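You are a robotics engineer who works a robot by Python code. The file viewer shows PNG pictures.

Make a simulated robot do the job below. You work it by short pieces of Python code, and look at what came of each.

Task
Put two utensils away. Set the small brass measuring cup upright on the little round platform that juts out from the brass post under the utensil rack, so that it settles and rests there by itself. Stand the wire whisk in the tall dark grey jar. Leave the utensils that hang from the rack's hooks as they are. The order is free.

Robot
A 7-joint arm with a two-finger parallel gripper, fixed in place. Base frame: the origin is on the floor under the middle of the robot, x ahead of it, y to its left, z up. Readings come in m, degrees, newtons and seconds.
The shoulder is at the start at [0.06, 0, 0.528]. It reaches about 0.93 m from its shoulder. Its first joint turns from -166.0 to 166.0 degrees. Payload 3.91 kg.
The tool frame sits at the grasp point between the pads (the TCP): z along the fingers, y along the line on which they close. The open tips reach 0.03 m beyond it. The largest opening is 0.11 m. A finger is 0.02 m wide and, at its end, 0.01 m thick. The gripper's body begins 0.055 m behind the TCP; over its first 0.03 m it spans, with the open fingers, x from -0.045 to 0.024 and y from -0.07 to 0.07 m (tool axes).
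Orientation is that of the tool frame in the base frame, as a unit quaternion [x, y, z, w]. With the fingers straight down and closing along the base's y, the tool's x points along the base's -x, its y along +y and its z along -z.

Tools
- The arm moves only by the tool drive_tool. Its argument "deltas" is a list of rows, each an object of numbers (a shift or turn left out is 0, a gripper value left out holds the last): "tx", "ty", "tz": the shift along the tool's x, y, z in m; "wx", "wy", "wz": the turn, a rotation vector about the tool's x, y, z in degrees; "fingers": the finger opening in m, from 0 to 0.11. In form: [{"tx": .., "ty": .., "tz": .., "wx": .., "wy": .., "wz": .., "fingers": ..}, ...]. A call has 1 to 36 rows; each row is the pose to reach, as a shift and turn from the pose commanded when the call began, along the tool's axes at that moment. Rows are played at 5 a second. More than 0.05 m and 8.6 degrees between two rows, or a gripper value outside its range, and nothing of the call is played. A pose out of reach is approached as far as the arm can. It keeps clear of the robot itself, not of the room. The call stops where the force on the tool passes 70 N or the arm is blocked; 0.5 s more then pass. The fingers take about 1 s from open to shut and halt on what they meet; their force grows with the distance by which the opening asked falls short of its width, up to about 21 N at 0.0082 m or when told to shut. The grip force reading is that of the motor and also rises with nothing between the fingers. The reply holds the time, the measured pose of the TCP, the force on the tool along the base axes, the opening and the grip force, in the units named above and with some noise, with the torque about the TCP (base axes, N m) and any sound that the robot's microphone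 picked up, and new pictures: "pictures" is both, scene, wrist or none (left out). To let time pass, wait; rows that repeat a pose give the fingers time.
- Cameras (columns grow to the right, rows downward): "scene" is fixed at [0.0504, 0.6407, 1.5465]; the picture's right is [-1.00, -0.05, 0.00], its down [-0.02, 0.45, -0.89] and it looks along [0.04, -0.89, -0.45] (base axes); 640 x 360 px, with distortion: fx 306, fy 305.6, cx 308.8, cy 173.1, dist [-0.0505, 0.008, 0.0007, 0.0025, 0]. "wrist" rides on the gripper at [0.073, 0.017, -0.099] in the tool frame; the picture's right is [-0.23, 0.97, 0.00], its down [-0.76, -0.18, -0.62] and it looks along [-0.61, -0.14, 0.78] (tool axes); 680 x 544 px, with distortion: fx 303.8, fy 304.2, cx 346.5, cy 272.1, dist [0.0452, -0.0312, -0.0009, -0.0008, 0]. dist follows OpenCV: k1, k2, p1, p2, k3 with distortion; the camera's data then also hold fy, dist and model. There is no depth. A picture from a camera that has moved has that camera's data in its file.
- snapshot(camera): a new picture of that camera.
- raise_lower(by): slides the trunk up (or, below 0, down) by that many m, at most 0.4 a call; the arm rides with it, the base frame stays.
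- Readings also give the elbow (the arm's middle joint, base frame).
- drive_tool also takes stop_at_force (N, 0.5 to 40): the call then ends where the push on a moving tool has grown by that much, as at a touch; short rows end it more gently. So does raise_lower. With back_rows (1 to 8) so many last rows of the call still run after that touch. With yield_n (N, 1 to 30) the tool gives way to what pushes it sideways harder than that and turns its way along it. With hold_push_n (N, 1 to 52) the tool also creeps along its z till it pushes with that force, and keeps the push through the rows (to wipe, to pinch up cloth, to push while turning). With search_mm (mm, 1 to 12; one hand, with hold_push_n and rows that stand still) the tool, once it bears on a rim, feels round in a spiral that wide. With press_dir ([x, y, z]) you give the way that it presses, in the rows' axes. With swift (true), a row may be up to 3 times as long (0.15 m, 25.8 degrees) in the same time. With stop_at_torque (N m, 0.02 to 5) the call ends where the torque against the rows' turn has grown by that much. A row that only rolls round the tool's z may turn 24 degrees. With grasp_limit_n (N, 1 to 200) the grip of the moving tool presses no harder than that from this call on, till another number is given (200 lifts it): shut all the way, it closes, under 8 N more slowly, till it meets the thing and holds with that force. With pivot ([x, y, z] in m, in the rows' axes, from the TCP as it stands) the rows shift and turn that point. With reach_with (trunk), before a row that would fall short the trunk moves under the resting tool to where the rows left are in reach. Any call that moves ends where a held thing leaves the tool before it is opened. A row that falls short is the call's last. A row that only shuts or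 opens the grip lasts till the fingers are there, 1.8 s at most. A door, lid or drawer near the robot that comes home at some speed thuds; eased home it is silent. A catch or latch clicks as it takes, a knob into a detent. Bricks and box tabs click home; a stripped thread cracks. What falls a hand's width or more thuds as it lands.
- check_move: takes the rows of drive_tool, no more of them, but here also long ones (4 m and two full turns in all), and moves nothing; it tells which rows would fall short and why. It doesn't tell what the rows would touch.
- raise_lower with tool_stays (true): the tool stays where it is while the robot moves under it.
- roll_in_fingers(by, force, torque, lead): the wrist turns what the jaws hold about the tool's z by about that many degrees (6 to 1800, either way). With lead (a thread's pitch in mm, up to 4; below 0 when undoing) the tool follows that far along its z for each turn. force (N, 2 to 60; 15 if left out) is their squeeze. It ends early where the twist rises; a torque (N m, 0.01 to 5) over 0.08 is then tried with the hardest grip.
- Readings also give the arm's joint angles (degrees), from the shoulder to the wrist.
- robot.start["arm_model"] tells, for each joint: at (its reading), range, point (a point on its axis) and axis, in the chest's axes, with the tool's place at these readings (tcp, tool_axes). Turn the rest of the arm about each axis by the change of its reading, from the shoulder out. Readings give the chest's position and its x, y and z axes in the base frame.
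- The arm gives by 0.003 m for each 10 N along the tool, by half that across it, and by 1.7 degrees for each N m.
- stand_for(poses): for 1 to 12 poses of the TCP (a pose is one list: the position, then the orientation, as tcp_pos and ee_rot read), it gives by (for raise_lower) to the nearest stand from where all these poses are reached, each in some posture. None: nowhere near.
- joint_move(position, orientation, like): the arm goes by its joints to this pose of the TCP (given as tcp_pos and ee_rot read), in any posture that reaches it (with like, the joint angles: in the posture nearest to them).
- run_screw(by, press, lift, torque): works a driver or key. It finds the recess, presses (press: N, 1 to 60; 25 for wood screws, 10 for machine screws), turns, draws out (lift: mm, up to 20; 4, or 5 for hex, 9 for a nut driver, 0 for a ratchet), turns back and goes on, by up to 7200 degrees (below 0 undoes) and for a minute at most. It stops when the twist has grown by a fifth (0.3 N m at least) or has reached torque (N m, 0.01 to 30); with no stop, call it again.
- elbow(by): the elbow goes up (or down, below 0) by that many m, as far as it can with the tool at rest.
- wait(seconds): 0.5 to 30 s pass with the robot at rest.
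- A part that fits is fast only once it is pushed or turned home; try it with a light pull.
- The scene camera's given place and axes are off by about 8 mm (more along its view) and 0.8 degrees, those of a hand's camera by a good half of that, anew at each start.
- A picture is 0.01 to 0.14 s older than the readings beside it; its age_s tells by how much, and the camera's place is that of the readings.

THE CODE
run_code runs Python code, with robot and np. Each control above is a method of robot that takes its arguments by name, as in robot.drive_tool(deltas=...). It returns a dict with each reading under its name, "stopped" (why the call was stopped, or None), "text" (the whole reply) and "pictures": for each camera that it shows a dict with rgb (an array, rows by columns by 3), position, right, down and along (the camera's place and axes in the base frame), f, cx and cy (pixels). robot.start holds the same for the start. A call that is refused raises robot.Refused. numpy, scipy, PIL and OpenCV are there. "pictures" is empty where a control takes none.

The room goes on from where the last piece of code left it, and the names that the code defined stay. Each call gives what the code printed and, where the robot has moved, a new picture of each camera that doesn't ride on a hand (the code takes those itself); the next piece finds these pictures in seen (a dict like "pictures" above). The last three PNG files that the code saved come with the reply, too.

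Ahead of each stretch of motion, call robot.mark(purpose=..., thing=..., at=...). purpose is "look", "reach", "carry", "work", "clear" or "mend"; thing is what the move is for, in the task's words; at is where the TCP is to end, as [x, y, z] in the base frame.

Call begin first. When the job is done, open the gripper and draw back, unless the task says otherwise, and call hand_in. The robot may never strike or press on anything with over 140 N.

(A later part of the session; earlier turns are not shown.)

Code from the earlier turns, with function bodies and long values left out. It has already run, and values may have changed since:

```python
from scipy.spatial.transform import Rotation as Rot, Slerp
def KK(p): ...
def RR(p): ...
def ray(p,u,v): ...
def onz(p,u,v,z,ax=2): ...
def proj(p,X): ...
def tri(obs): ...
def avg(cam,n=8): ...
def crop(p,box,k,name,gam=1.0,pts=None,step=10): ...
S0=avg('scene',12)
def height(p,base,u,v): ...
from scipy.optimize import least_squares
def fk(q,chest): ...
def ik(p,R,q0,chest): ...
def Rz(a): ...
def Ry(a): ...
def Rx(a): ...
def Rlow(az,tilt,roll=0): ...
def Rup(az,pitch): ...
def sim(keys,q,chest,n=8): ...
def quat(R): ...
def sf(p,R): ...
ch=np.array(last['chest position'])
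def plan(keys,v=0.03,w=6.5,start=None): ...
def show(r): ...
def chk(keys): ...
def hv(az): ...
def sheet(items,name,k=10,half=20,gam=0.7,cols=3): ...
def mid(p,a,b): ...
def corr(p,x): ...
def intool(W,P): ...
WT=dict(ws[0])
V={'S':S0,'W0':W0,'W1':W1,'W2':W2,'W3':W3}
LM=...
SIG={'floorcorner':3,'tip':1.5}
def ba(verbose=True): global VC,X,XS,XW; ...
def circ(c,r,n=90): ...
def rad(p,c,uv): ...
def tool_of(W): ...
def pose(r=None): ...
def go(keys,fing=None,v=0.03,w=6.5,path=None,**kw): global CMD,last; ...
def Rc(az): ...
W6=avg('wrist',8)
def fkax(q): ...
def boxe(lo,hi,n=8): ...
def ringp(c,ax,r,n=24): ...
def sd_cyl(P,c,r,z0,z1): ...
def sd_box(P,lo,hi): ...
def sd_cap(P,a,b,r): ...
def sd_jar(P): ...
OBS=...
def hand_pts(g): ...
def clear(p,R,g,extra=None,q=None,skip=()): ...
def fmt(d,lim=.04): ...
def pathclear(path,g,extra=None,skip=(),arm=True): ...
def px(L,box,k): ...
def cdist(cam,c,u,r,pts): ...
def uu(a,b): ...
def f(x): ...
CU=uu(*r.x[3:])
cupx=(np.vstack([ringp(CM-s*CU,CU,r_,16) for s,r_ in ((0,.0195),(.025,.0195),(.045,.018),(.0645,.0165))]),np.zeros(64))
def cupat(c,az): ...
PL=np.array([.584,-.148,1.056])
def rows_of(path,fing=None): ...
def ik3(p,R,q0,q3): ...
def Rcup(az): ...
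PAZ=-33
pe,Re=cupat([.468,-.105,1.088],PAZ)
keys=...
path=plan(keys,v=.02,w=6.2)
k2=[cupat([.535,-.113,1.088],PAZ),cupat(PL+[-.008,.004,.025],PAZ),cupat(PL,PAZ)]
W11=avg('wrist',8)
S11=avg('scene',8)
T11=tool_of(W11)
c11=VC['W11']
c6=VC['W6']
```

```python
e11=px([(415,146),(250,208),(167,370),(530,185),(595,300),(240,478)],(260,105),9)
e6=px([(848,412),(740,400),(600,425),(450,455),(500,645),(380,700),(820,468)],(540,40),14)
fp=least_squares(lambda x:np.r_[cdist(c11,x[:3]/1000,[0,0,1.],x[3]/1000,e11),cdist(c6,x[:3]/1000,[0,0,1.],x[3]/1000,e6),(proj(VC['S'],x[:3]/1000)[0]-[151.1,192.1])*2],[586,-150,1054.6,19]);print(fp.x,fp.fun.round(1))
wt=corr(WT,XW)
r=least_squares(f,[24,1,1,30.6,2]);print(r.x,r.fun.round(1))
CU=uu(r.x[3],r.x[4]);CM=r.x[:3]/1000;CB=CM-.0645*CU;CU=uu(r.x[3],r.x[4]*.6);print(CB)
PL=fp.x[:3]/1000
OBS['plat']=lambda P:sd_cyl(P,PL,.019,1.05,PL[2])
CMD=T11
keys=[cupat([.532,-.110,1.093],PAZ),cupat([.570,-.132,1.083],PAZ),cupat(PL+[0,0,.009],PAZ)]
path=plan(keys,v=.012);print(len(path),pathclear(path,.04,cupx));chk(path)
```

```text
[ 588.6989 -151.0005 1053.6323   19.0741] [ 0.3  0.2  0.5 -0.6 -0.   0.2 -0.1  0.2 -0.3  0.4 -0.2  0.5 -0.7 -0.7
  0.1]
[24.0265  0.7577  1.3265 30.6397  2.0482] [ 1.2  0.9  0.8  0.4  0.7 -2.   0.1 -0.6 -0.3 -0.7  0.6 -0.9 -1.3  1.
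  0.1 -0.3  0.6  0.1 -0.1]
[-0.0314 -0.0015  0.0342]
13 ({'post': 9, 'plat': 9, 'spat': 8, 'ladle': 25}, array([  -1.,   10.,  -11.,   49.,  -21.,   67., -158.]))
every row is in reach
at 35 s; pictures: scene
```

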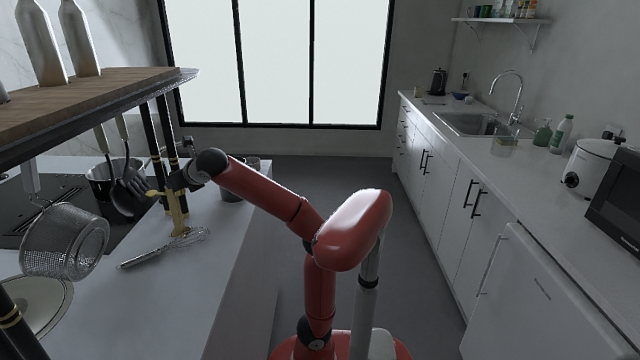

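```python
PL=np.array([.5872,-.1506,1.054])
keys=[cupat([.532,-.110,1.093],PAZ),cupat([.569,-.132,1.083],PAZ),cupat(PL+[-.001,0,.009],PAZ)]
robot.mark(purpose='carry',thing='small brass measuring cup',at=[float(x) for x in cupat(PL,PAZ)[0]])
go(keys,v=.011,fing=0.0)
W12=avg('wrist',10); S12=avg('scene',10); T12=tool_of(W12); cb=T12[0]+T12[1]@CB; print(cb,T12[1]@CU)
c12=corr(W12,XW)
crop(W12,(200,100,480,360),4,'a.png',0.7,step=10,pts=proj(c12,np.vstack([circ(PL,.019,40),[X['postD']]])))
crop(S12,(115,150,195,215),14,'b.png',0.7,step=5,pts=proj(VC['S'],circ(cb,.0165,24)))
```

```text
{'stopped': None, 't': 38.0, 'tcp_pos': [0.5751, -0.1446, 1.1096], 'ee_rot': [0.834, -0.243, 0.471, 0.15], 'wrist_force': [-0.9, -0.3, -1.3], 'moment': [-0.02, 0.01, -0.03], 'finger_gap': 0.0377, 'grasp_force': 21.1, 'joint angles': [-1.0, 9.3, -11.2, 48.8, -21.0, 67.0, -158.5], 'elbow': [0.1582, -0.0049, 0.9952], 'chest position': [0.0004, -0.0005, 0.6341]}
["joints allow a turn about the tool's z of: [340.0, -10.0]"]
rows 14 err [ 0.0004 -0.0008  0.0021] [ 0.0528  0.0674 -0.1853]
[ 0.5868 -0.1506  1.0634] [ 0.0014 -0.0033  1.    ]
at 38 s; pictures: scene, a.png, b.png
```

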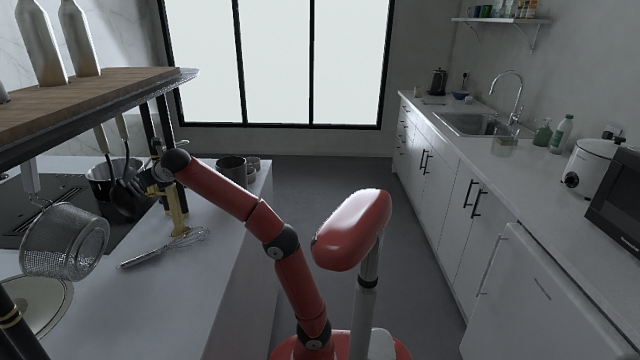

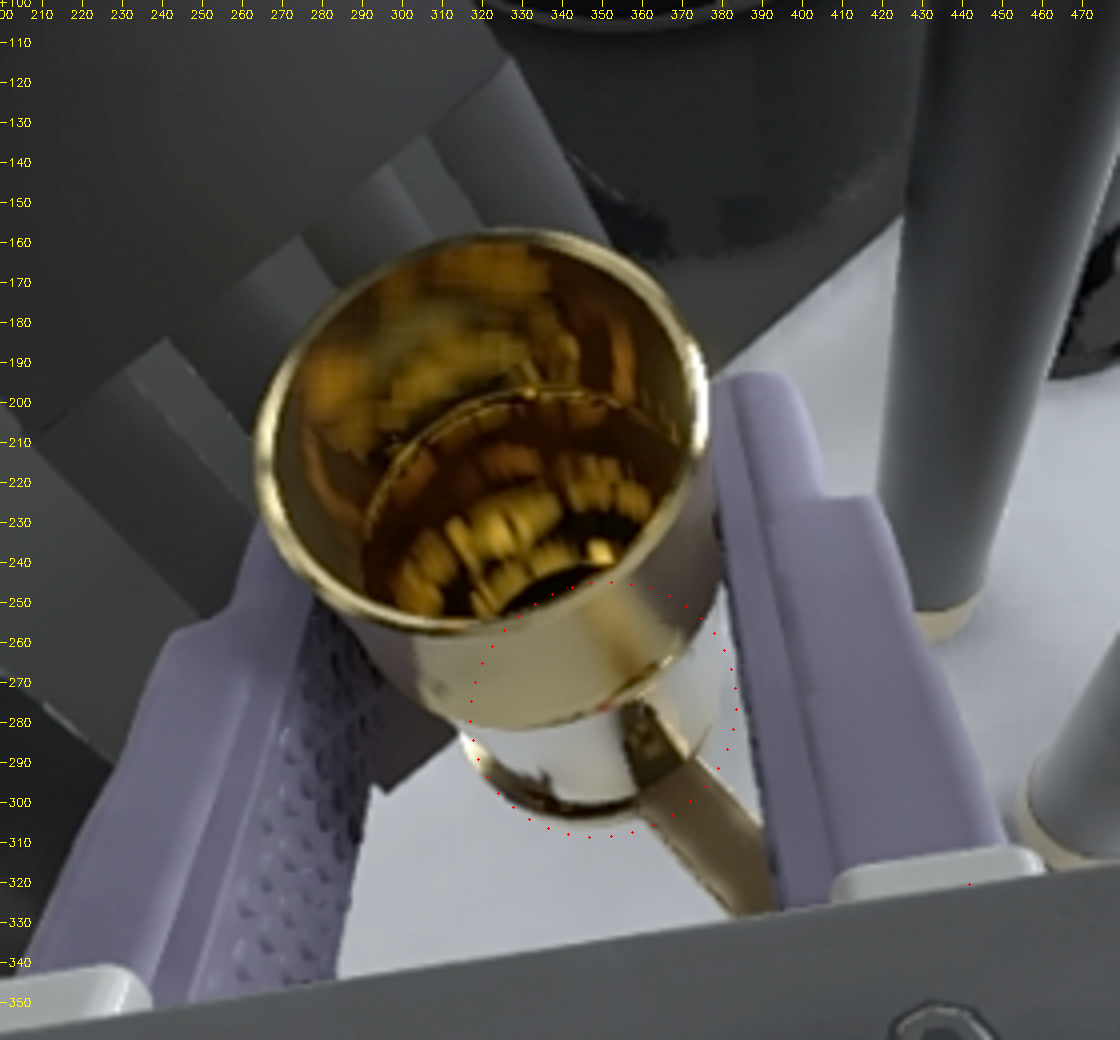

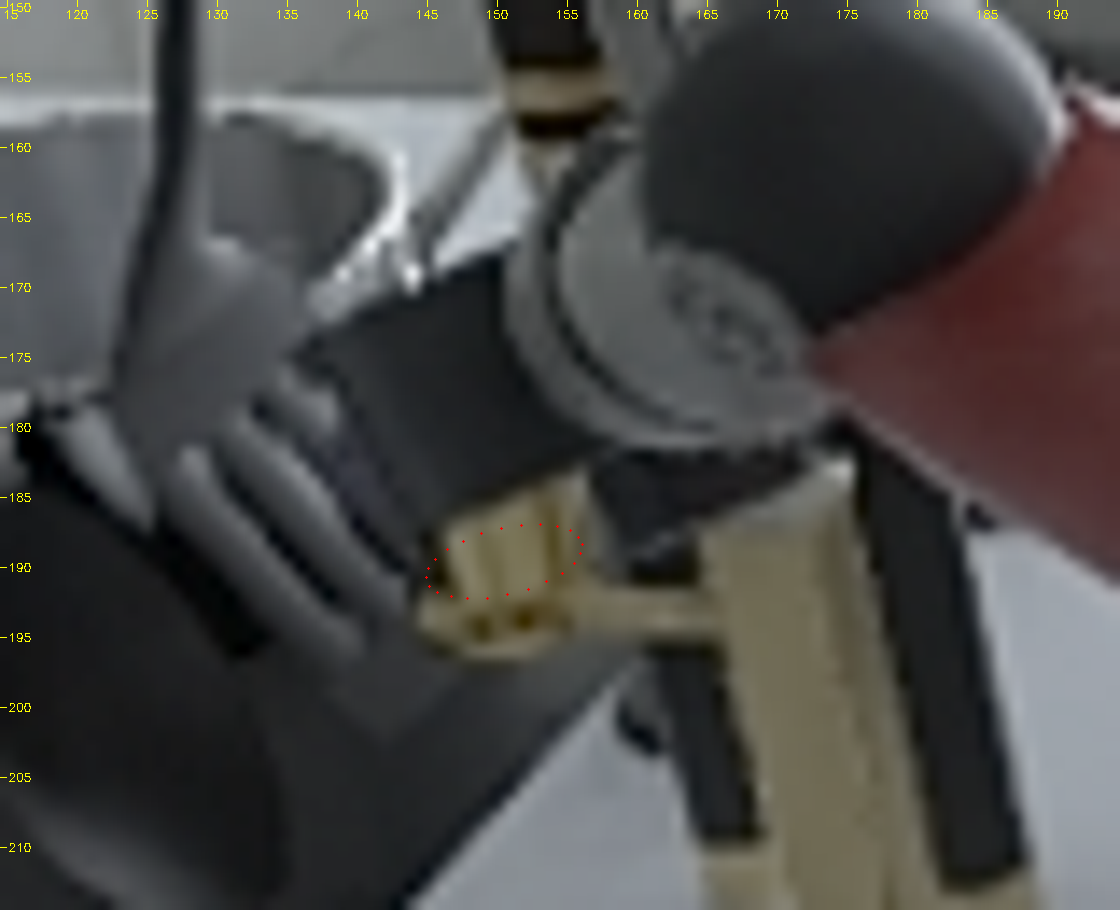

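```python
e12=px([(459,740),(478,778),(520,808),(580,820),(630,812),(708,738)],(200,100),4)
fq=least_squares(lambda x:cdist(c12,np.array([x[0],x[1],1054])/1000,[0,0,1.],.019,e12),[589,-150]);print(fq.x,fq.fun.round(1))
PL=np.array([*(fq.x/1000*.7+.3*fp.x[:2]/1000),1.054]);print(PL)
CMD=T12;d=PL-cb;R=T12[1]
assert np.linalg.norm(d[:2])<.005
path=[(T12[0]+[d[0]*min(1,(i+1)/2),d[1]*min(1,(i+1)/2),-z],R) for i,z in enumerate([.002,.004,.0055,.007,.008,.009,.010,.011,.012,.013])]
go(None,path=path,fing=0.0,stop_at_force=2.5)
W13=avg('wrist',10); S13=avg('scene',10); T13=tool_of(W13); cb=T13[0]+T13[1]@CB; print(cb,T13[1]@CU)
c13=corr(W13,XW)
crop(W13,(200,100,480,360),4,'a.png',0.7,step=10,pts=proj(c13,circ(PL,.019,40)))
crop(S13,(115,150,195,215),14,'b.png',0.7,step=5)
```

```text
[ 590.6714 -150.0765] [ 0.1  0.5 -0.2 -0.4  0.2  0.4]
[ 0.5901 -0.1504  1.054 ]
{'stopped': "stopped in row 8: the force on the tool changed by as much as was asked; the commanded pose now lies on the row's line, as far along as the tool got", 't': 40.2, 'tcp_pos': [0.5793, -0.1439, 1.0997], 'ee_rot': [0.835, -0.243, 0.471, 0.15], 'wrist_force': [-0.5, -0.1, -0.7], 'moment': [0.06, 0.0, 0.02], 'finger_gap': 0.0377, 'grasp_force': 21.0, 'joint angles': [-1.2, 8.9, -11.2, 50.9, -21.6, 65.4, -157.6], 'elbow': [0.1537, -0.0047, 0.9967], 'chest position': [0.0004, -0.0005, 0.6341]}
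["joints allow a turn about the tool's z of: [330.0, -10.0]", "stopped in row 8: the force on the tool changed by as much as was asked; the commanded pose now lies on the row's line, as far along as the tool got"]
rows 10 err [ 0.0007 -0.0002  0.0048] [-0.1192  0.0429 -0.0765]
[ 0.5907 -0.1515  1.0548] [ 0.0014 -0.0048  1.    ]
at 40 s; pictures: scene, a.png, b.png
```

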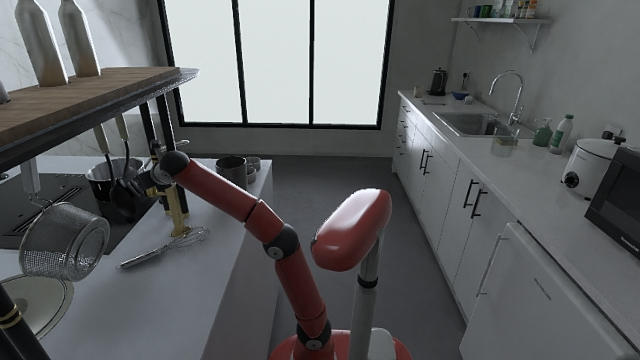

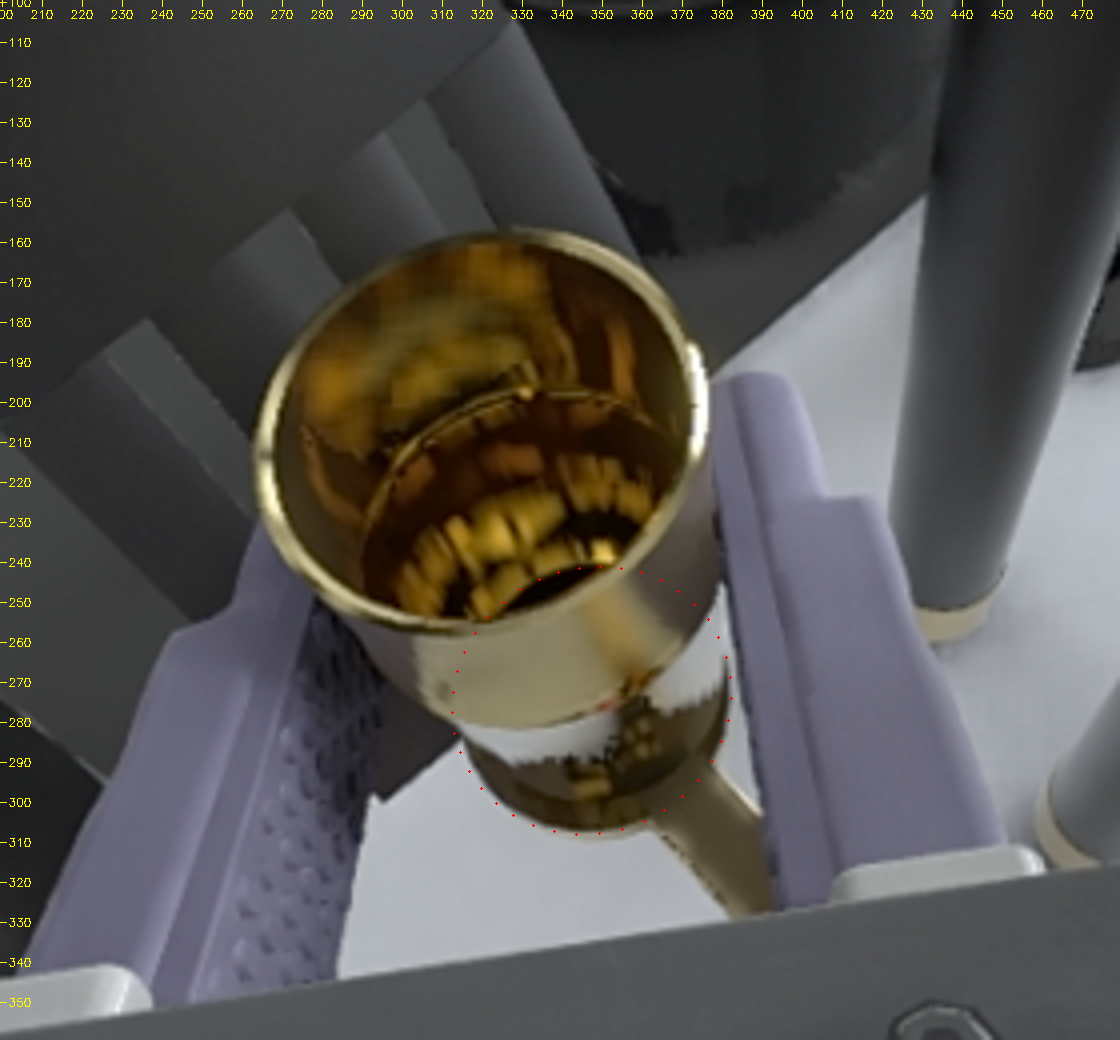

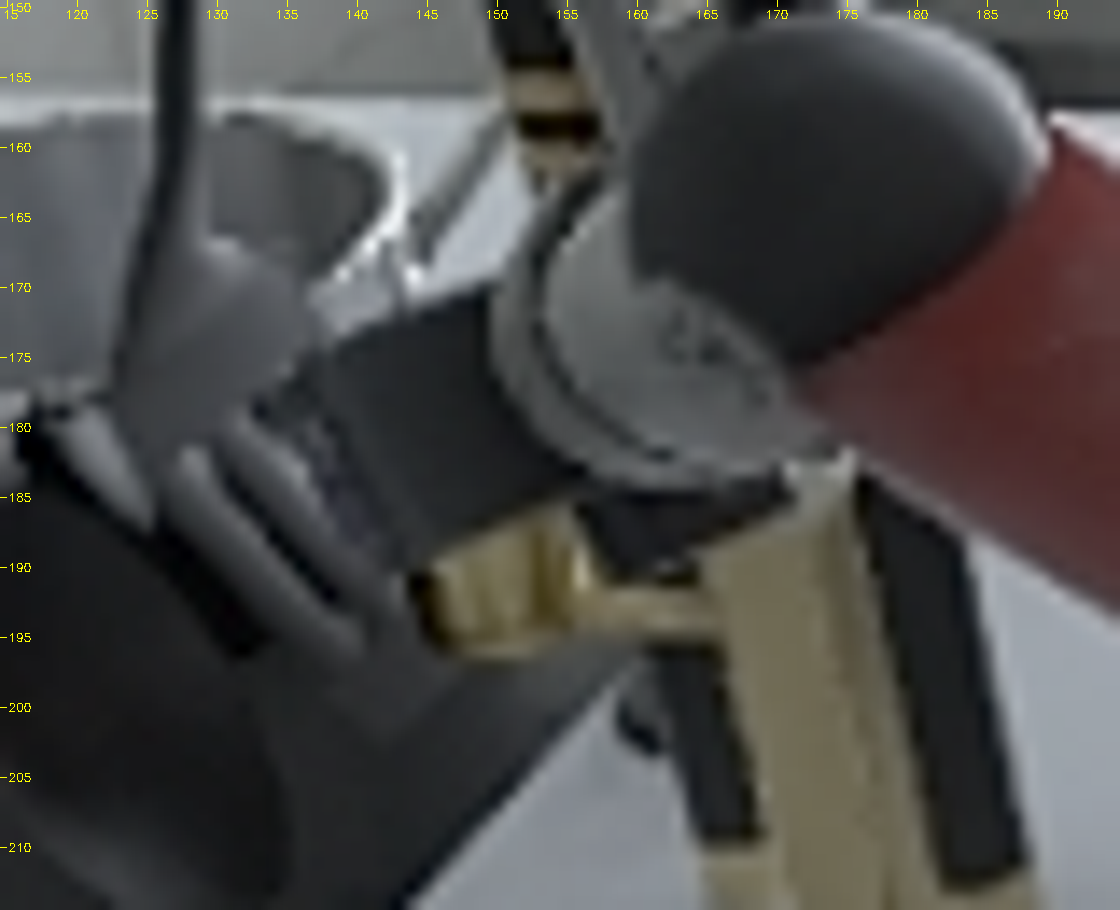

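```python
print(fmt(clear(*T13,.055)))
robot.mark(purpose='clear',thing='small brass measuring cup',at=[0.51,-0.10,1.125])
last=robot.drive_tool(deltas=[{'fingers':g} for g in (.033,.037,.041,.045,.050,.055)]); show(last)
W14=avg('wrist',10); S14=avg('scene',10); T14=tool_of(W14); print(T14[0])
crop(W14,(200,100,480,360),4,'a.png',0.7,step=10)
crop(W11,(170,270,420,360),5,'b.png',0.8,step=10)
```

```text
{'leg': 36, 'post': 17, 'plat': 22, 'spat': 5, 'ladle': 14}
{'stopped': None, 't': 41.9, 'tcp_pos': [0.5801, -0.1442, 1.1006], 'ee_rot': [0.833, -0.243, 0.473, 0.151], 'wrist_force': [0.5, 0.2, 0.2], 'moment': [-0.03, 0.01, 0.01], 'finger_gap': 0.0552, 'grasp_force': 0.0, 'joint angles': [-1.4, 8.6, -11.1, 51.5, -22.0, 64.9, -157.4], 'elbow': [0.1525, -0.0062, 1.0013], 'chest position': [0.0004, -0.0005, 0.6341]}
['mean force: [0.19, -0.06, -0.39]', "joints allow a turn about the tool's z of: [330.0, -10.0]"]
[ 0.5791 -0.143   1.1002]
at 42 s; pictures: scene, a.png, b.png
```

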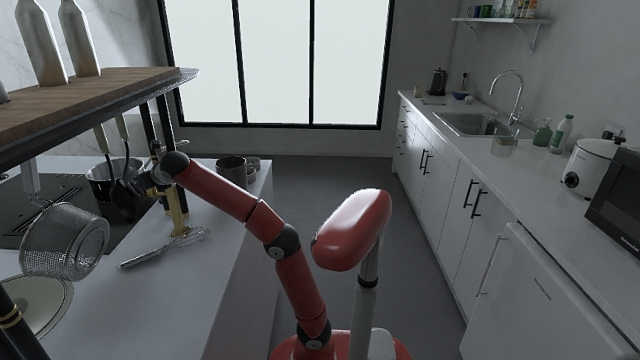

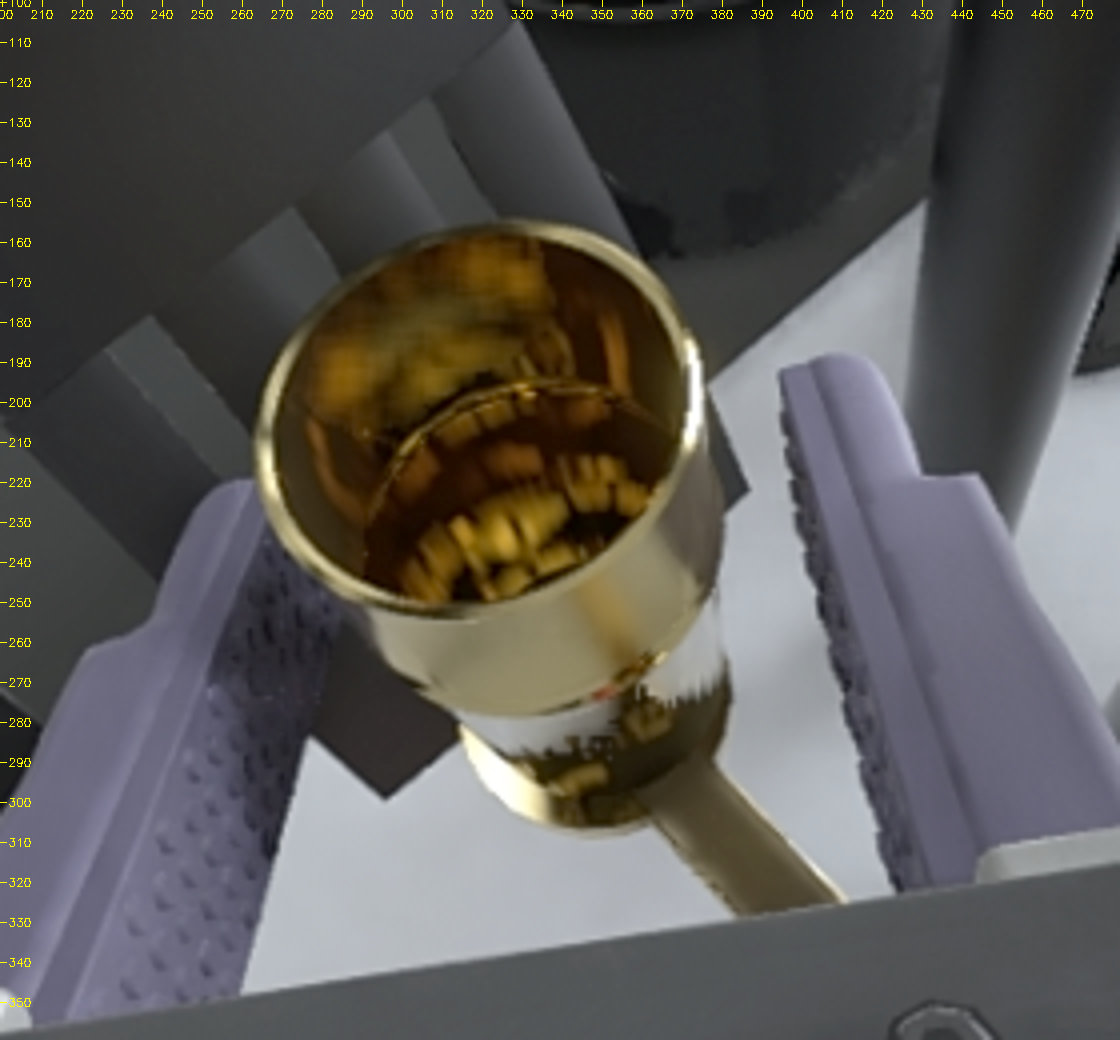

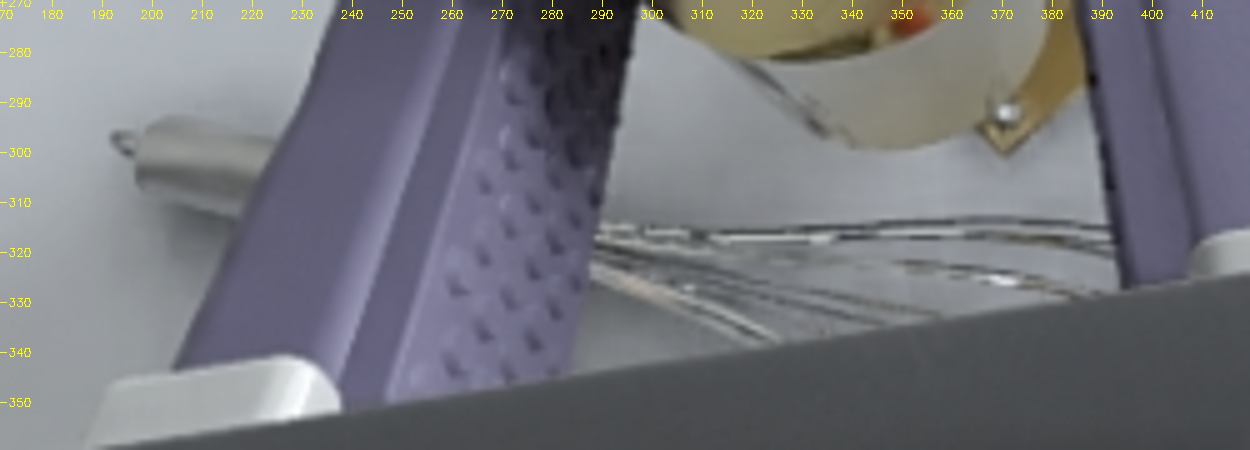

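```python
S=VC['S']
he=tri([(S,120.5,265.7),(c11,200.5,300),(VC['W2'],579,88)]);re_=tri([(S,115,267.5),(c11,192,297.5)]);hn=tri([(S,159.5,250.3),(VC['W2'],551.5,79.5)])
print(he,re_,hn,X['tip'],sep='\n')
he,re_,hn,tip=he[0],re_[0],hn[0],X['tip']
wd=(he-tip)/np.linalg.norm(he-tip);WAZ=np.degrees(np.arctan2(wd[1],wd[0]));print(wd,WAZ,[(p-tip)@wd for p in(hn,he,re_)],np.cross(hn-tip,wd))
print('sieve',tri([(S,89,245),(VC['W2'],684,207),(c11,-3,362)]))
print('ladle tip',tri([(S,131,213),(c11,224,205),(VC['W2'],520,200)]))
OBS['cup']=lambda P:sd_cyl(P,PL,.021,1.05,1.121)
def wprof(s): return np.interp(s,[0,.008,.02,.04,.06,.10,.135,.143,.145,.262,.263,.275],[.004,.017,.026,.030,.028,.017,.008,.008,.012,.012,.006,.006])
SW=np.arange(0,.276,.005)
def sd_wh(P):
    s=(P-tip)@wd;rr=np.linalg.norm(P-tip-np.outer(s,wd),axis=1)
    return np.hypot(s[:,None]-SW,np.maximum(rr[:,None]-wprof(SW),0)).min(1)
OBS['whisk']=sd_wh
for s in (.16,.175):
 for tilt in (15,22,28):
  for roll in (0,6,12):
        R=Rlow(WAZ,tilt,-roll);g=.045;gp=tip+s*wd
        p=gp-0.012*R[:,2]
        d=clear(p,R,g);dz=(0.002-d['counter'])/-R[2,2];p=p-dz*R[:,2]
        q,e=ik3(p,R,np.array([0,10,-10,60,0,90,-40.]),-10)
        print(s,tilt,roll,'depth',round(.012+dz,4),fmt(clear(p,R,g,q=q)),q.round(0))
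```

```text
(array([0.6259, 0.0282, 0.9091]), [array([-0.4,  0.3]), array([1.5, 0.7]), array([-0.3,  1.4])])
(array([0.6373, 0.0355, 0.9096]), [array([-0.1, -0. ]), array([0.2, 0.2])])
(array([ 0.5334, -0.0343,  0.9206]), [array([-0.1, -0.3]), array([ 0.4, -1. ])])
[ 0.4144 -0.1257  0.9271]
[ 0.8066  0.587  -0.0685] 36.045909142507476 [np.float64(0.15009851440596464), np.float64(0.26217139803226036), np.float64(0.2757085586757252)] [-0.0025  0.0029 -0.0039]
sieve (array([0.5994, 0.1117, 1.0667]), [array([ 3. , -2.1]), array([ 7.7, -9.4]), array([-14. , -10.9])])
ladle tip (array([ 0.6086, -0.065 ,  1.0303]), [array([1. , 0.5]), array([-6.7,  2.9]), array([-4.8,  1.7])])
0.16 15 0 depth 0.0191 {'counter': 2, 'post': 27, 'ladle': 18, 'whisk': 11} [  2.  14. -10.  58.  13.  97. -44.]
0.16 15 6 depth 0.0225 {'counter': 2, 'post': 37, 'ladle': 24, 'whisk': 11} [ -1.  11. -10.  62.   8.  92. -44.]
0.16 15 12 depth 0.0258 {'counter': 2, 'ladle': 28, 'whisk': 10} [ -4.   8. -10.  66.   3.  87. -43.]
0.16 22 0 depth 0.0199 {'counter': 2, 'post': 19, 'ladle': 29, 'whisk': 11} [  3.  10. -10.  65.  18.  90. -46.]
0.16 22 6 depth 0.0234 {'counter': 2, 'post': 28, 'ladle': 33, 'whisk': 11} [  1.   7. -10.  68.  13.  85. -46.]
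0.16 22 12 depth 0.0268 {'counter': 2, 'post': 38, 'ladle': 38, 'whisk': 10} [ -2.   4. -10.  72.   8.  80. -46.]
0.16 28 0 depth 0.0205 {'counter': 2, 'post': 13, 'ladle': 38, 'whisk': 11} [  5.   7. -10.  71.  22.  84. -49.]
0.16 28 6 depth 0.0242 {'counter': 2, 'post': 21, 'whisk': 11} [  2.   4. -10.  74.  18.  79. -49.]
0.16 28 12 depth 0.0277 {'counter': 2, 'post': 31, 'whisk': 11} [ -0.   1. -10.  77.  13.  74. -49.]
0.175 15 0 depth 0.0202 {'counter': 2, 'post': 37, 'ladle': 6, 'whisk': 11} [  1.  16. -10.  55.  14.  98. -43.]
0.175 15 6 depth 0.0235 {'counter': 2, 'ladle': 12, 'whisk': 10} [ -2.  13. -10.  59.   8.  93. -43.]
0.175 15 12 depth 0.0268 {'counter': 2, 'ladle': 17, 'whisk': 10} [ -5.  10. -10.  63.   3.  88. -42.]
0.175 22 0 depth 0.021 {'counter': 2, 'post': 28, 'ladle': 18, 'whisk': 11} [  2.  12. -10.  63.  18.  90. -45.]
0.175 22 6 depth 0.0245 {'counter': 2, 'post': 37, 'ladle': 23, 'whisk': 10} [ -0.   9. -10.  66.  13.  85. -45.]
0.175 22 12 depth 0.028 {'counter': 2, 'ladle': 27, 'whisk': 11} [ -3.   6. -10.  70.   7.  80. -45.]
0.175 28 0 depth 0.0216 {'counter': 2, 'post': 21, 'ladle': 27, 'whisk': 11} [  4.   8. -10.  69.  22.  84. -48.]
0.175 28 6 depth 0.0253 {'counter': 2, 'post': 29, 'ladle': 31, 'whisk': 11} [  1.   6. -10.  72.  18.  79. -48.]
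0.175 28 12 depth 0.0289 {'counter': 2, 'post': 38, 'ladle': 35, 'whisk': 11} [ -2.   3. -10.  75.  12.  74. -48.]
at 42 s; pictures: none, as the robot has not moved
```

```python
OBS['sieve']=lambda P:sd_cap(P,(.64,.125,1.08),(.66,.125,1.1),.09)
CMD=T14;p,R=T14
RW=Rlow(WAZ,20);gpw=hn+0.016*wd+[0,0,-.001];GW=gpw-.018*RW[:,2];print(gpw,GW)
sl=Slerp([0,1],Rot.from_matrix([R,RW]));print(np.degrees(Rot.from_matrix(R.T@RW).as_rotvec()))
prew=GW-.055*RW[:,2]-.012*hv(WAZ)
k1=[(p-.03*hv(PAZ)+[0,0,.012],R),(p-.07*hv(PAZ)+[0,0,.024],R)]
k2=[(np.array([.455,-.06,1.10]),sl(.2).as_matrix()),(np.array([.445,-.06,1.035]),Rlow(20,33)@Rz(-45)),(prew,RW)]
path=plan(k1+k2,v=.022,w=7);print(len(path),pathclear(path,.055));chk(path)
q=np.array(last['joint angles'],float)
for a,B in path[1::2]:
    q,e=ik(a,B,q,ch);print(a.round(3),B[:,2].round(2),q.round(0),fmt(clear(a,B,.055,q=q),.05))
```

```text
[ 0.5463 -0.0249  0.9185] [ 0.5413 -0.0286  0.9354]
[-38.9472 -52.6766 110.9729]
27 ({'leg': 40, 'post': 10, 'plat': 24, 'spat': 7, 'ladle': 14, 'whisk': 33, 'cup': 6}, array([  1.,  13., -16.,  51.,  20., 103., -46.]))
every row is in reach
[ 0.562 -0.132  1.109] [ 0.72 -0.48 -0.51] [  -3.    7.  -10.   52.  -24.   67. -156.] {'leg': 45, 'post': 13, 'plat': 32, 'spat': 25, 'ladle': 20, 'cup': 7}
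[ 0.529 -0.111  1.123] [ 0.72 -0.48 -0.51] [  -6.    3.   -9.   55.  -28.   70. -154.] {'post': 15, 'ladle': 49, 'cup': 29}
[ 0.492 -0.085  1.119] [ 0.68 -0.49 -0.54] [  -8.   -2.   -5.   59.  -34.   75. -144.] {'post': 24}
[ 0.459 -0.062  1.104] [ 0.58 -0.5  -0.64] [ -10.   -3.   -2.   59.  -36.   87. -128.] {}
[ 0.453 -0.06   1.093] [ 0.52 -0.45 -0.72] [  -9.   -1.   -2.   56.  -31.   92. -119.] {}
[ 0.45  -0.06   1.083] [ 0.5  -0.34 -0.8 ] [  -7.   -1.   -5.   54.  -21.   95. -112.] {}
[ 0.448 -0.06   1.073] [ 0.5  -0.2  -0.85] [  -4.   -1.   -8.   54.  -10.   95. -104.] {}
[ 0.446 -0.06   1.063] [ 0.51 -0.04 -0.86] [ -2.  -2. -11.  57.   2.  94. -97.] {}
[ 0.445 -0.06   1.053] [ 0.53  0.08 -0.85] [  0.  -3. -14.  61.  11.  92. -89.] {}
[ 0.445 -0.06   1.041] [ 0.52  0.17 -0.84] [  1.  -4. -15.  65.  17.  91. -81.] {}
[ 0.45  -0.059  1.026] [ 0.49  0.2  -0.85] [  2.  -3. -15.  66.  19.  91. -72.] {'post': 50}
[ 0.478 -0.054  1.008] [ 0.41  0.2  -0.89] [  2.   2. -15.  62.  19.  95. -60.] {'post': 29, 'whisk': 44}
[ 0.51  -0.048  0.991] [ 0.3   0.2  -0.93] [  1.  11. -16.  54.  19. 101. -48.] {'post': 13, 'ladle': 44, 'whisk': 34}
at 42 s; pictures: scene
```

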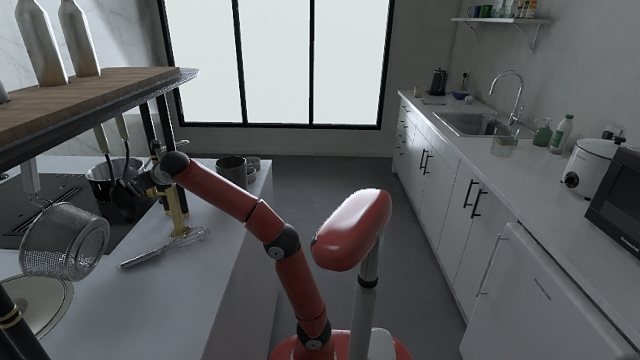

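```python
prew=GW-.05*RW[:,2]-.004*hv(WAZ)+.005*RW[:,1]
k1=[(p-.03*hv(PAZ)+[0,0,.015],R),(p-.07*hv(PAZ)+[0,0,.029],R)]
k2=[(np.array([.46,-.055,1.105]),sl(.16).as_matrix()),(np.array([.455,-.045,1.035]),Rlow(20,33)@Rz(-45)),(prew,RW)]
path=plan(k1+k2,v=.02,w=7);print(len(path),pathclear(path,.055))
robot.mark(purpose='reach',thing='wire whisk',at=[float(x) for x in GW])
go(None,path=path,fing=[.055]*8+[.048]*(len(path)-8))
W15=avg('wrist',8); S15=avg('scene',8); T15=tool_of(W15); print(T15[0])
c15=corr(W15,XW)
crop(W15,(0,0,680,400),2,'a.png',0.8,step=20,pts=proj(c15,np.vstack([ringp(hn,wd,.012),ringp(he,wd,.012),[re_,gpw]])))
crop(S15,(60,130,260,290),6,'b.png',0.7)
```

```text
27 ({'leg': 40, 'post': 14, 'plat': 25, 'spat': 7, 'ladle': 14, 'whisk': 27, 'cup': 6}, array([  1.,  13., -15.,  52.,  19., 102., -45.]))
{'stopped': None, 't': 47.9, 'tcp_pos': [0.5203, -0.0375, 0.9807], 'ee_rot': [-0.305, 0.937, 0.053, 0.164], 'wrist_force': [0.3, 0.1, -1.4], 'moment': [0.0, 0.02, 0.0], 'finger_gap': 0.0482, 'grasp_force': 0.0, 'joint angles': [1.1, 12.0, -14.3, 53.0, 18.6, 101.6, -44.7], 'elbow': [0.175, -0.0122, 0.9916], 'chest position': [0.0004, -0.0005, 0.6341]}
["joints allow a turn about the tool's z of: [220.0, -130.0]"]
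rows 27 err [-0.001  -0.0006 -0.0017] [-0.1262  0.1035  0.0077]
[ 0.5204 -0.0381  0.9815]
at 48 s; pictures: scene, a.png, b.png
```

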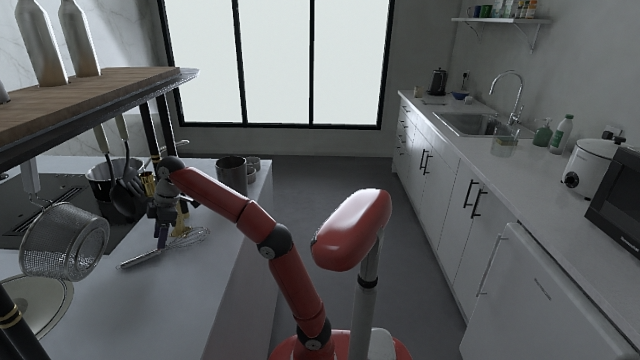

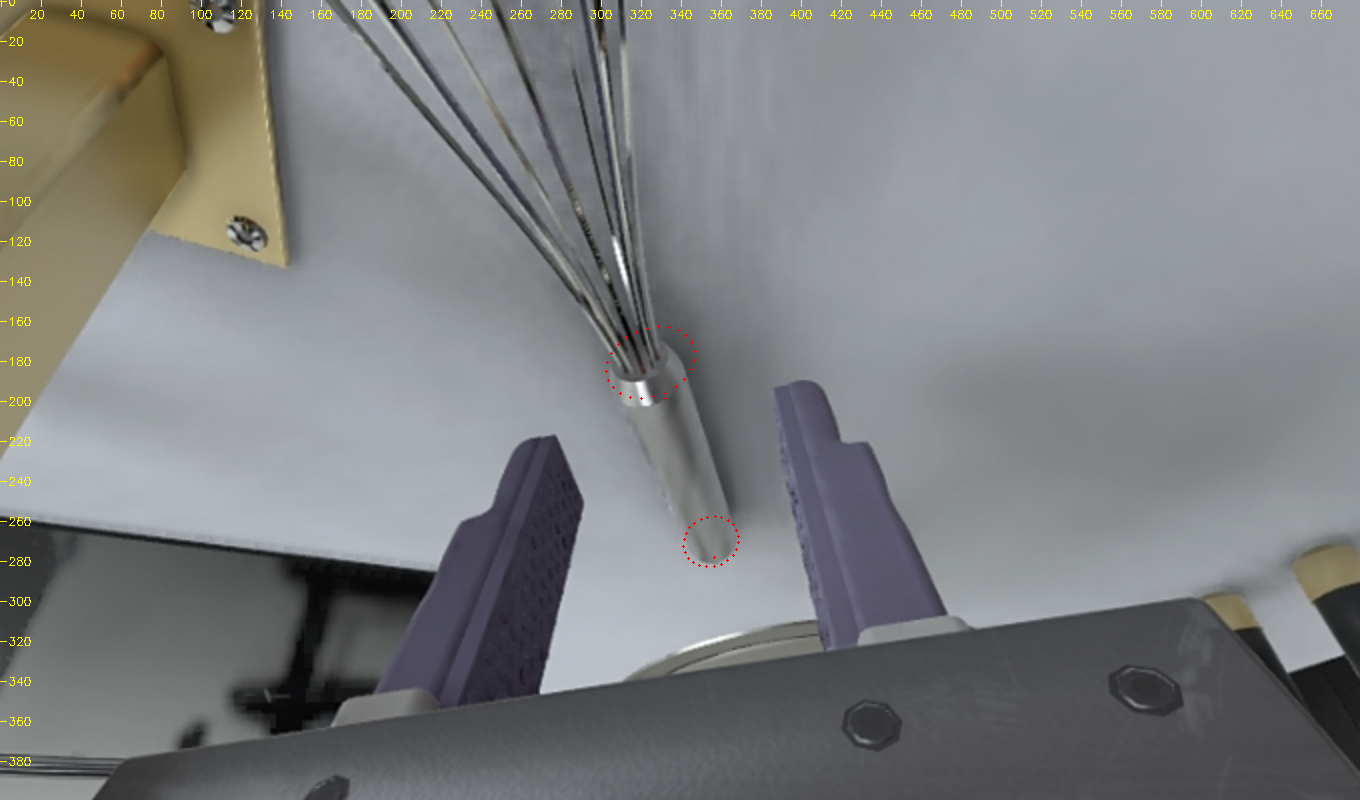

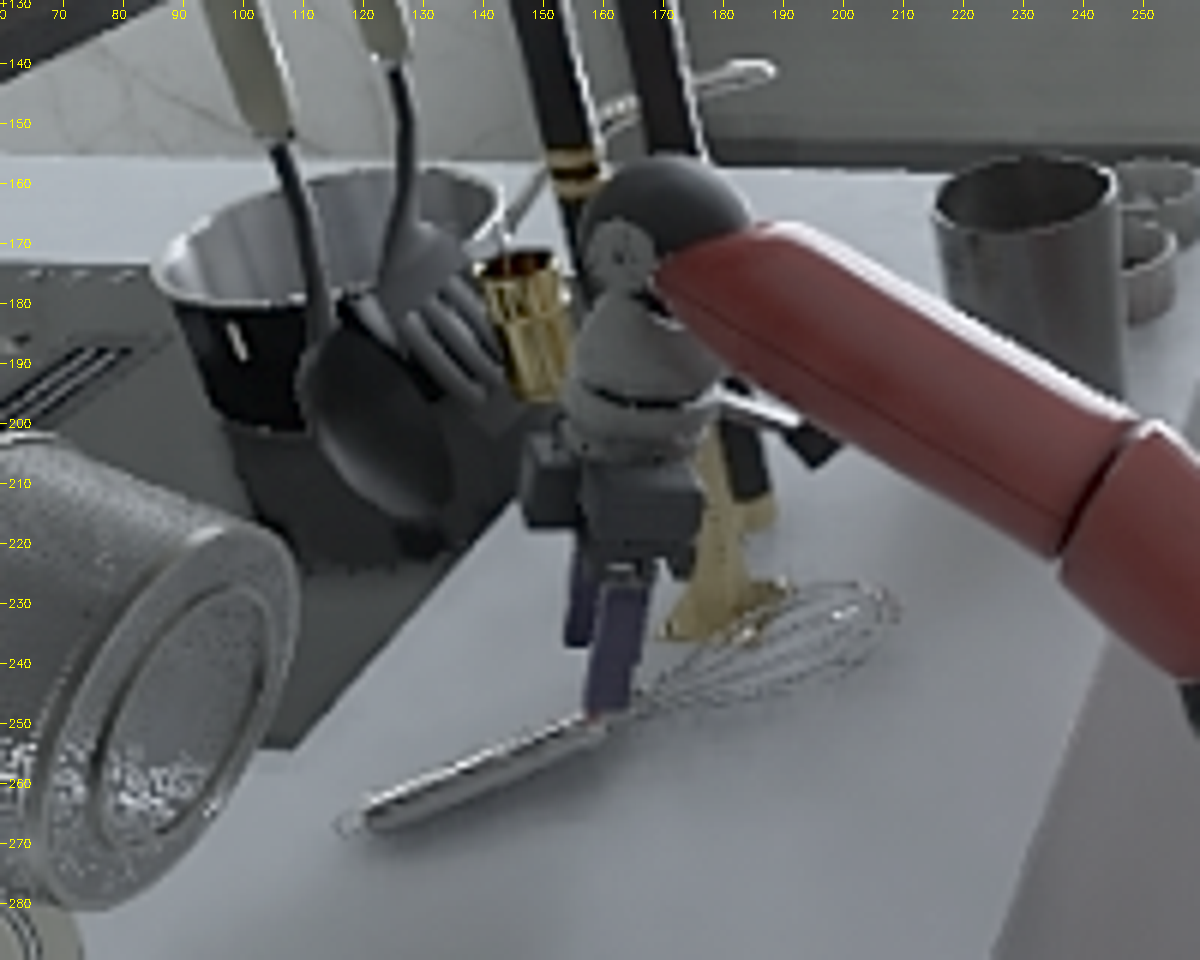

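```python
t=tri([(S,158.5,250.7),(VC['W2'],553.5,80.5),(c15,323.5,185.5)]);print(t);hn=t[0]
t=tri([(S,120.5,265.7),(c11,200.5,300),(VC['W2'],579,88),(c15,355.5,270)]);print(t);he=t[0]
wd2=(he-hn)/np.linalg.norm(he-hn);WAZ=np.degrees(np.arctan2(wd2[1],wd2[0]));print(wd2,WAZ)
RW=Rlow(WAZ,20);gpw=hn+.014*wd2
GW=gpw-RW[:,2]*(0.9345-gpw[2])/np.cos(np.radians(20));print(gpw,GW,fmt(clear(GW,RW,.048)))
assert abs(WAZ-36)<3
CMD=T15
robot.mark(purpose='reach',thing='wire whisk',at=[float(x) for x in GW])
go([(GW,RW)],v=.012,fing=.044,stop_at_force=5)
W16=avg('wrist',8);T16=tool_of(W16);print(T16[0],T16[1].T@(gpw-T16[0]))
crop(W16,(150,50,520,380),3,'a.png',0.8,step=20,pts=proj(corr(W16,XW),np.vstack([ringp(hn,wd2,.0105),ringp(he,wd2,.0105),[re_,gpw]])))
```

```text
(array([ 0.5361, -0.0327,  0.9209]), [array([-0.2, -0.4]), array([-0.7, -0.9]), array([ 2.4, -0.3])])
(array([0.6257, 0.0283, 0.9091]), [array([-0.4,  0.3]), array([1.5, 0.8]), array([-0.2,  1.3]), array([-0.3,  0.2])])
[ 0.822   0.5591 -0.108 ] 34.22074326589098
[ 0.5476 -0.0249  0.9194] [ 0.543  -0.028   0.9345] {'counter': 2, 'post': 30, 'ladle': 22, 'whisk': 9}
{'stopped': None, 't': 50.4, 'tcp_pos': [0.5422, -0.0273, 0.9355], 'ee_rot': [-0.291, 0.94, 0.053, 0.167], 'wrist_force': [0.3, 0.2, -0.2], 'moment': [0.0, 0.01, -0.03], 'finger_gap': 0.0441, 'grasp_force': 0.0, 'joint angles': [-1.1, 11.0, -13.4, 63.0, 17.2, 91.7, -43.4], 'elbow': [0.1663, -0.0048, 0.9941], 'chest position': [0.0005, -0.0005, 0.6341]}
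["joints allow a turn about the tool's z of: [220.0, -130.0]"]
rows 6 err [-0.0008  0.0007  0.001 ] [ 0.2239 -0.0791  0.2064]
[ 0.5436 -0.0274  0.9356] [ 0.0013 -0.0002  0.0169]
at 50 s; pictures: scene, a.png
```

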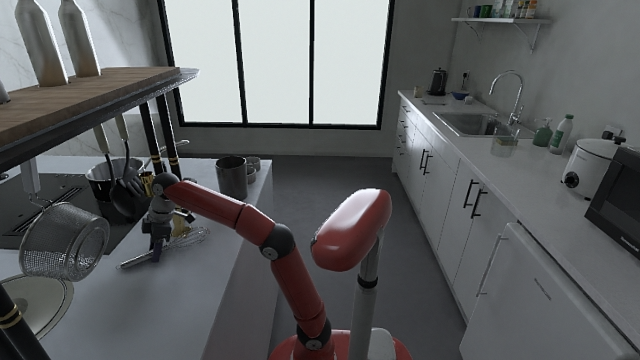

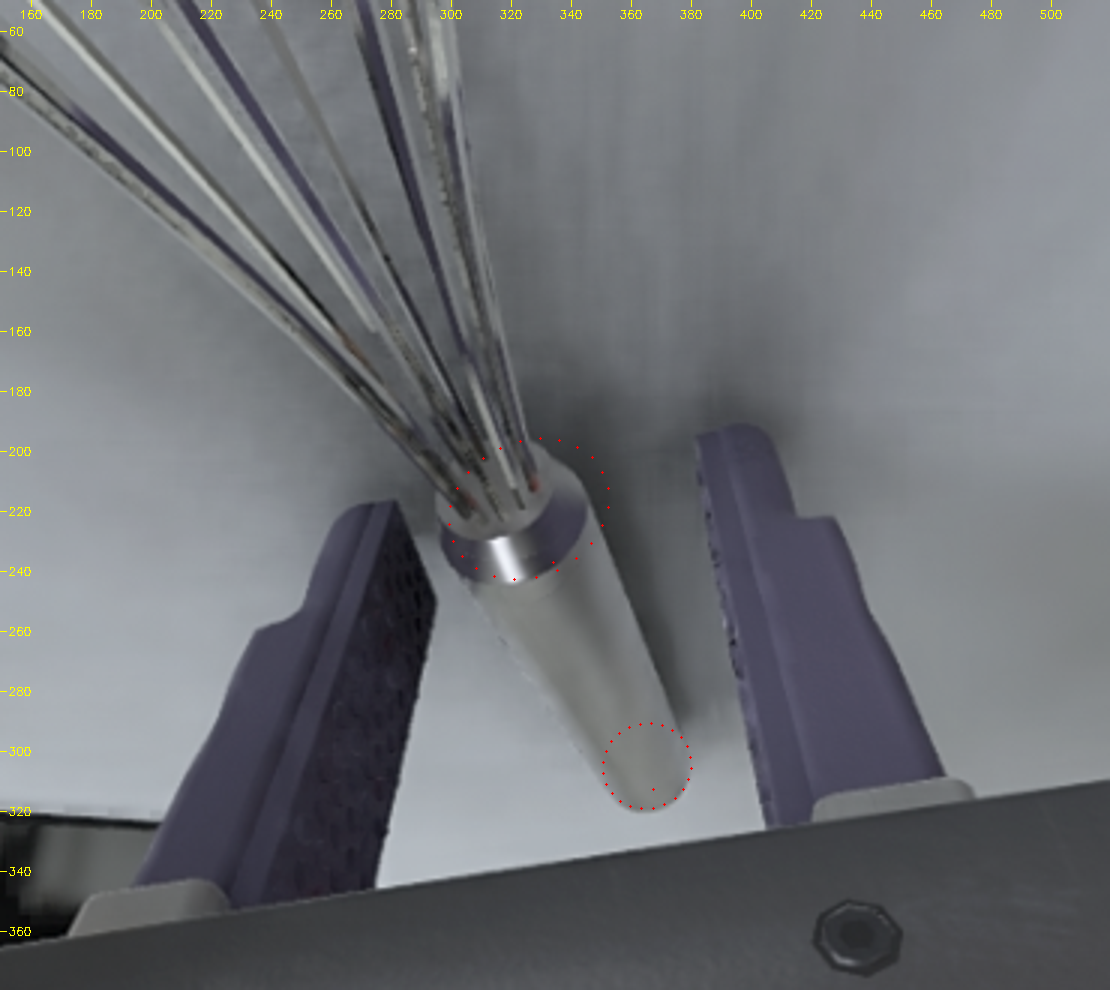

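```python
last=robot.drive_tool(deltas=[{'fingers':0.0}]); show(last)
W17=avg('wrist',10);T17=tool_of(W17);CMD=T17
crop(W17,(150,50,520,380),3,'a.png',0.8,step=20)
WG=T17[1].T@(gpw-T17[0]);WG[1]=0
WD=T17[1].T@(wd2*.5+wd*.5);WD[1]=0;WD/=np.linalg.norm(WD)
sg=(gpw-tip)@wd;print(WG,WD,sg,np.degrees(np.arcsin(WD[2])))
whx=(WG+np.outer(SW-sg,WD),wprof(SW))
WE=WG+(0.276-sg)*WD
JAR=np.array([.4015,-.402,1.047])
def at_jar(az,lean,off,z):
    R=Rup(az,np.degrees(np.arcsin(WD[2]))+lean);g=np.array([*JAR[:2],z])+off*hv(az);return (g-R@WG,R)
for lean in (5,10,15):
  for off in (0,.01,.02):
    for z in np.arange(1.06,1.0,-.002):
        p,R=at_jar(-72,lean,off,z)
        if clear(p,R,.04)['jar']<.005: break
    z+=.002;p,R=at_jar(-72,lean,off,z);e=p+R@WE
    print(lean,off,round(z,3),'end z',e[2].round(3),'end off',((e-JAR)@hv(-72)).round(3))
```

```text
{'stopped': None, 't': 51.0, 'tcp_pos': [0.542, -0.0279, 0.9339], 'ee_rot': [-0.291, 0.941, 0.053, 0.167], 'wrist_force': [0.4, -1.2, -0.5], 'moment': [0.05, -0.03, 0.03], 'finger_gap': 0.019, 'grasp_force': 20.8, 'joint angles': [-1.1, 11.1, -13.4, 63.0, 17.1, 91.8, -43.5], 'elbow': [0.1663, -0.0048, 0.9941], 'chest position': [0.0005, -0.0005, 0.6341]}
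['mean force: [0.07, -0.12, 0.34]', "joints allow a turn about the tool's z of: [220.0, -130.0]"]
[0.0006 0.     0.0152] [-0.9042  0.      0.4272] 0.16716516804573686 25.28715296208668
5 0 1.038 end z 0.93 end off -0.009
5 0.01 1.038 end z 0.93 end off 0.001
5 0.02 1.038 end z 0.93 end off 0.011
10 0 1.034 end z 0.927 end off -0.019
10 0.01 1.032 end z 0.925 end off -0.009
10 0.02 1.032 end z 0.925 end off 0.001
15 0 1.03 end z 0.925 end off -0.028
15 0.01 1.026 end z 0.921 end off -0.018
15 0.02 1.026 end z 0.921 end off -0.008
at 51 s; pictures: scene, a.png
```

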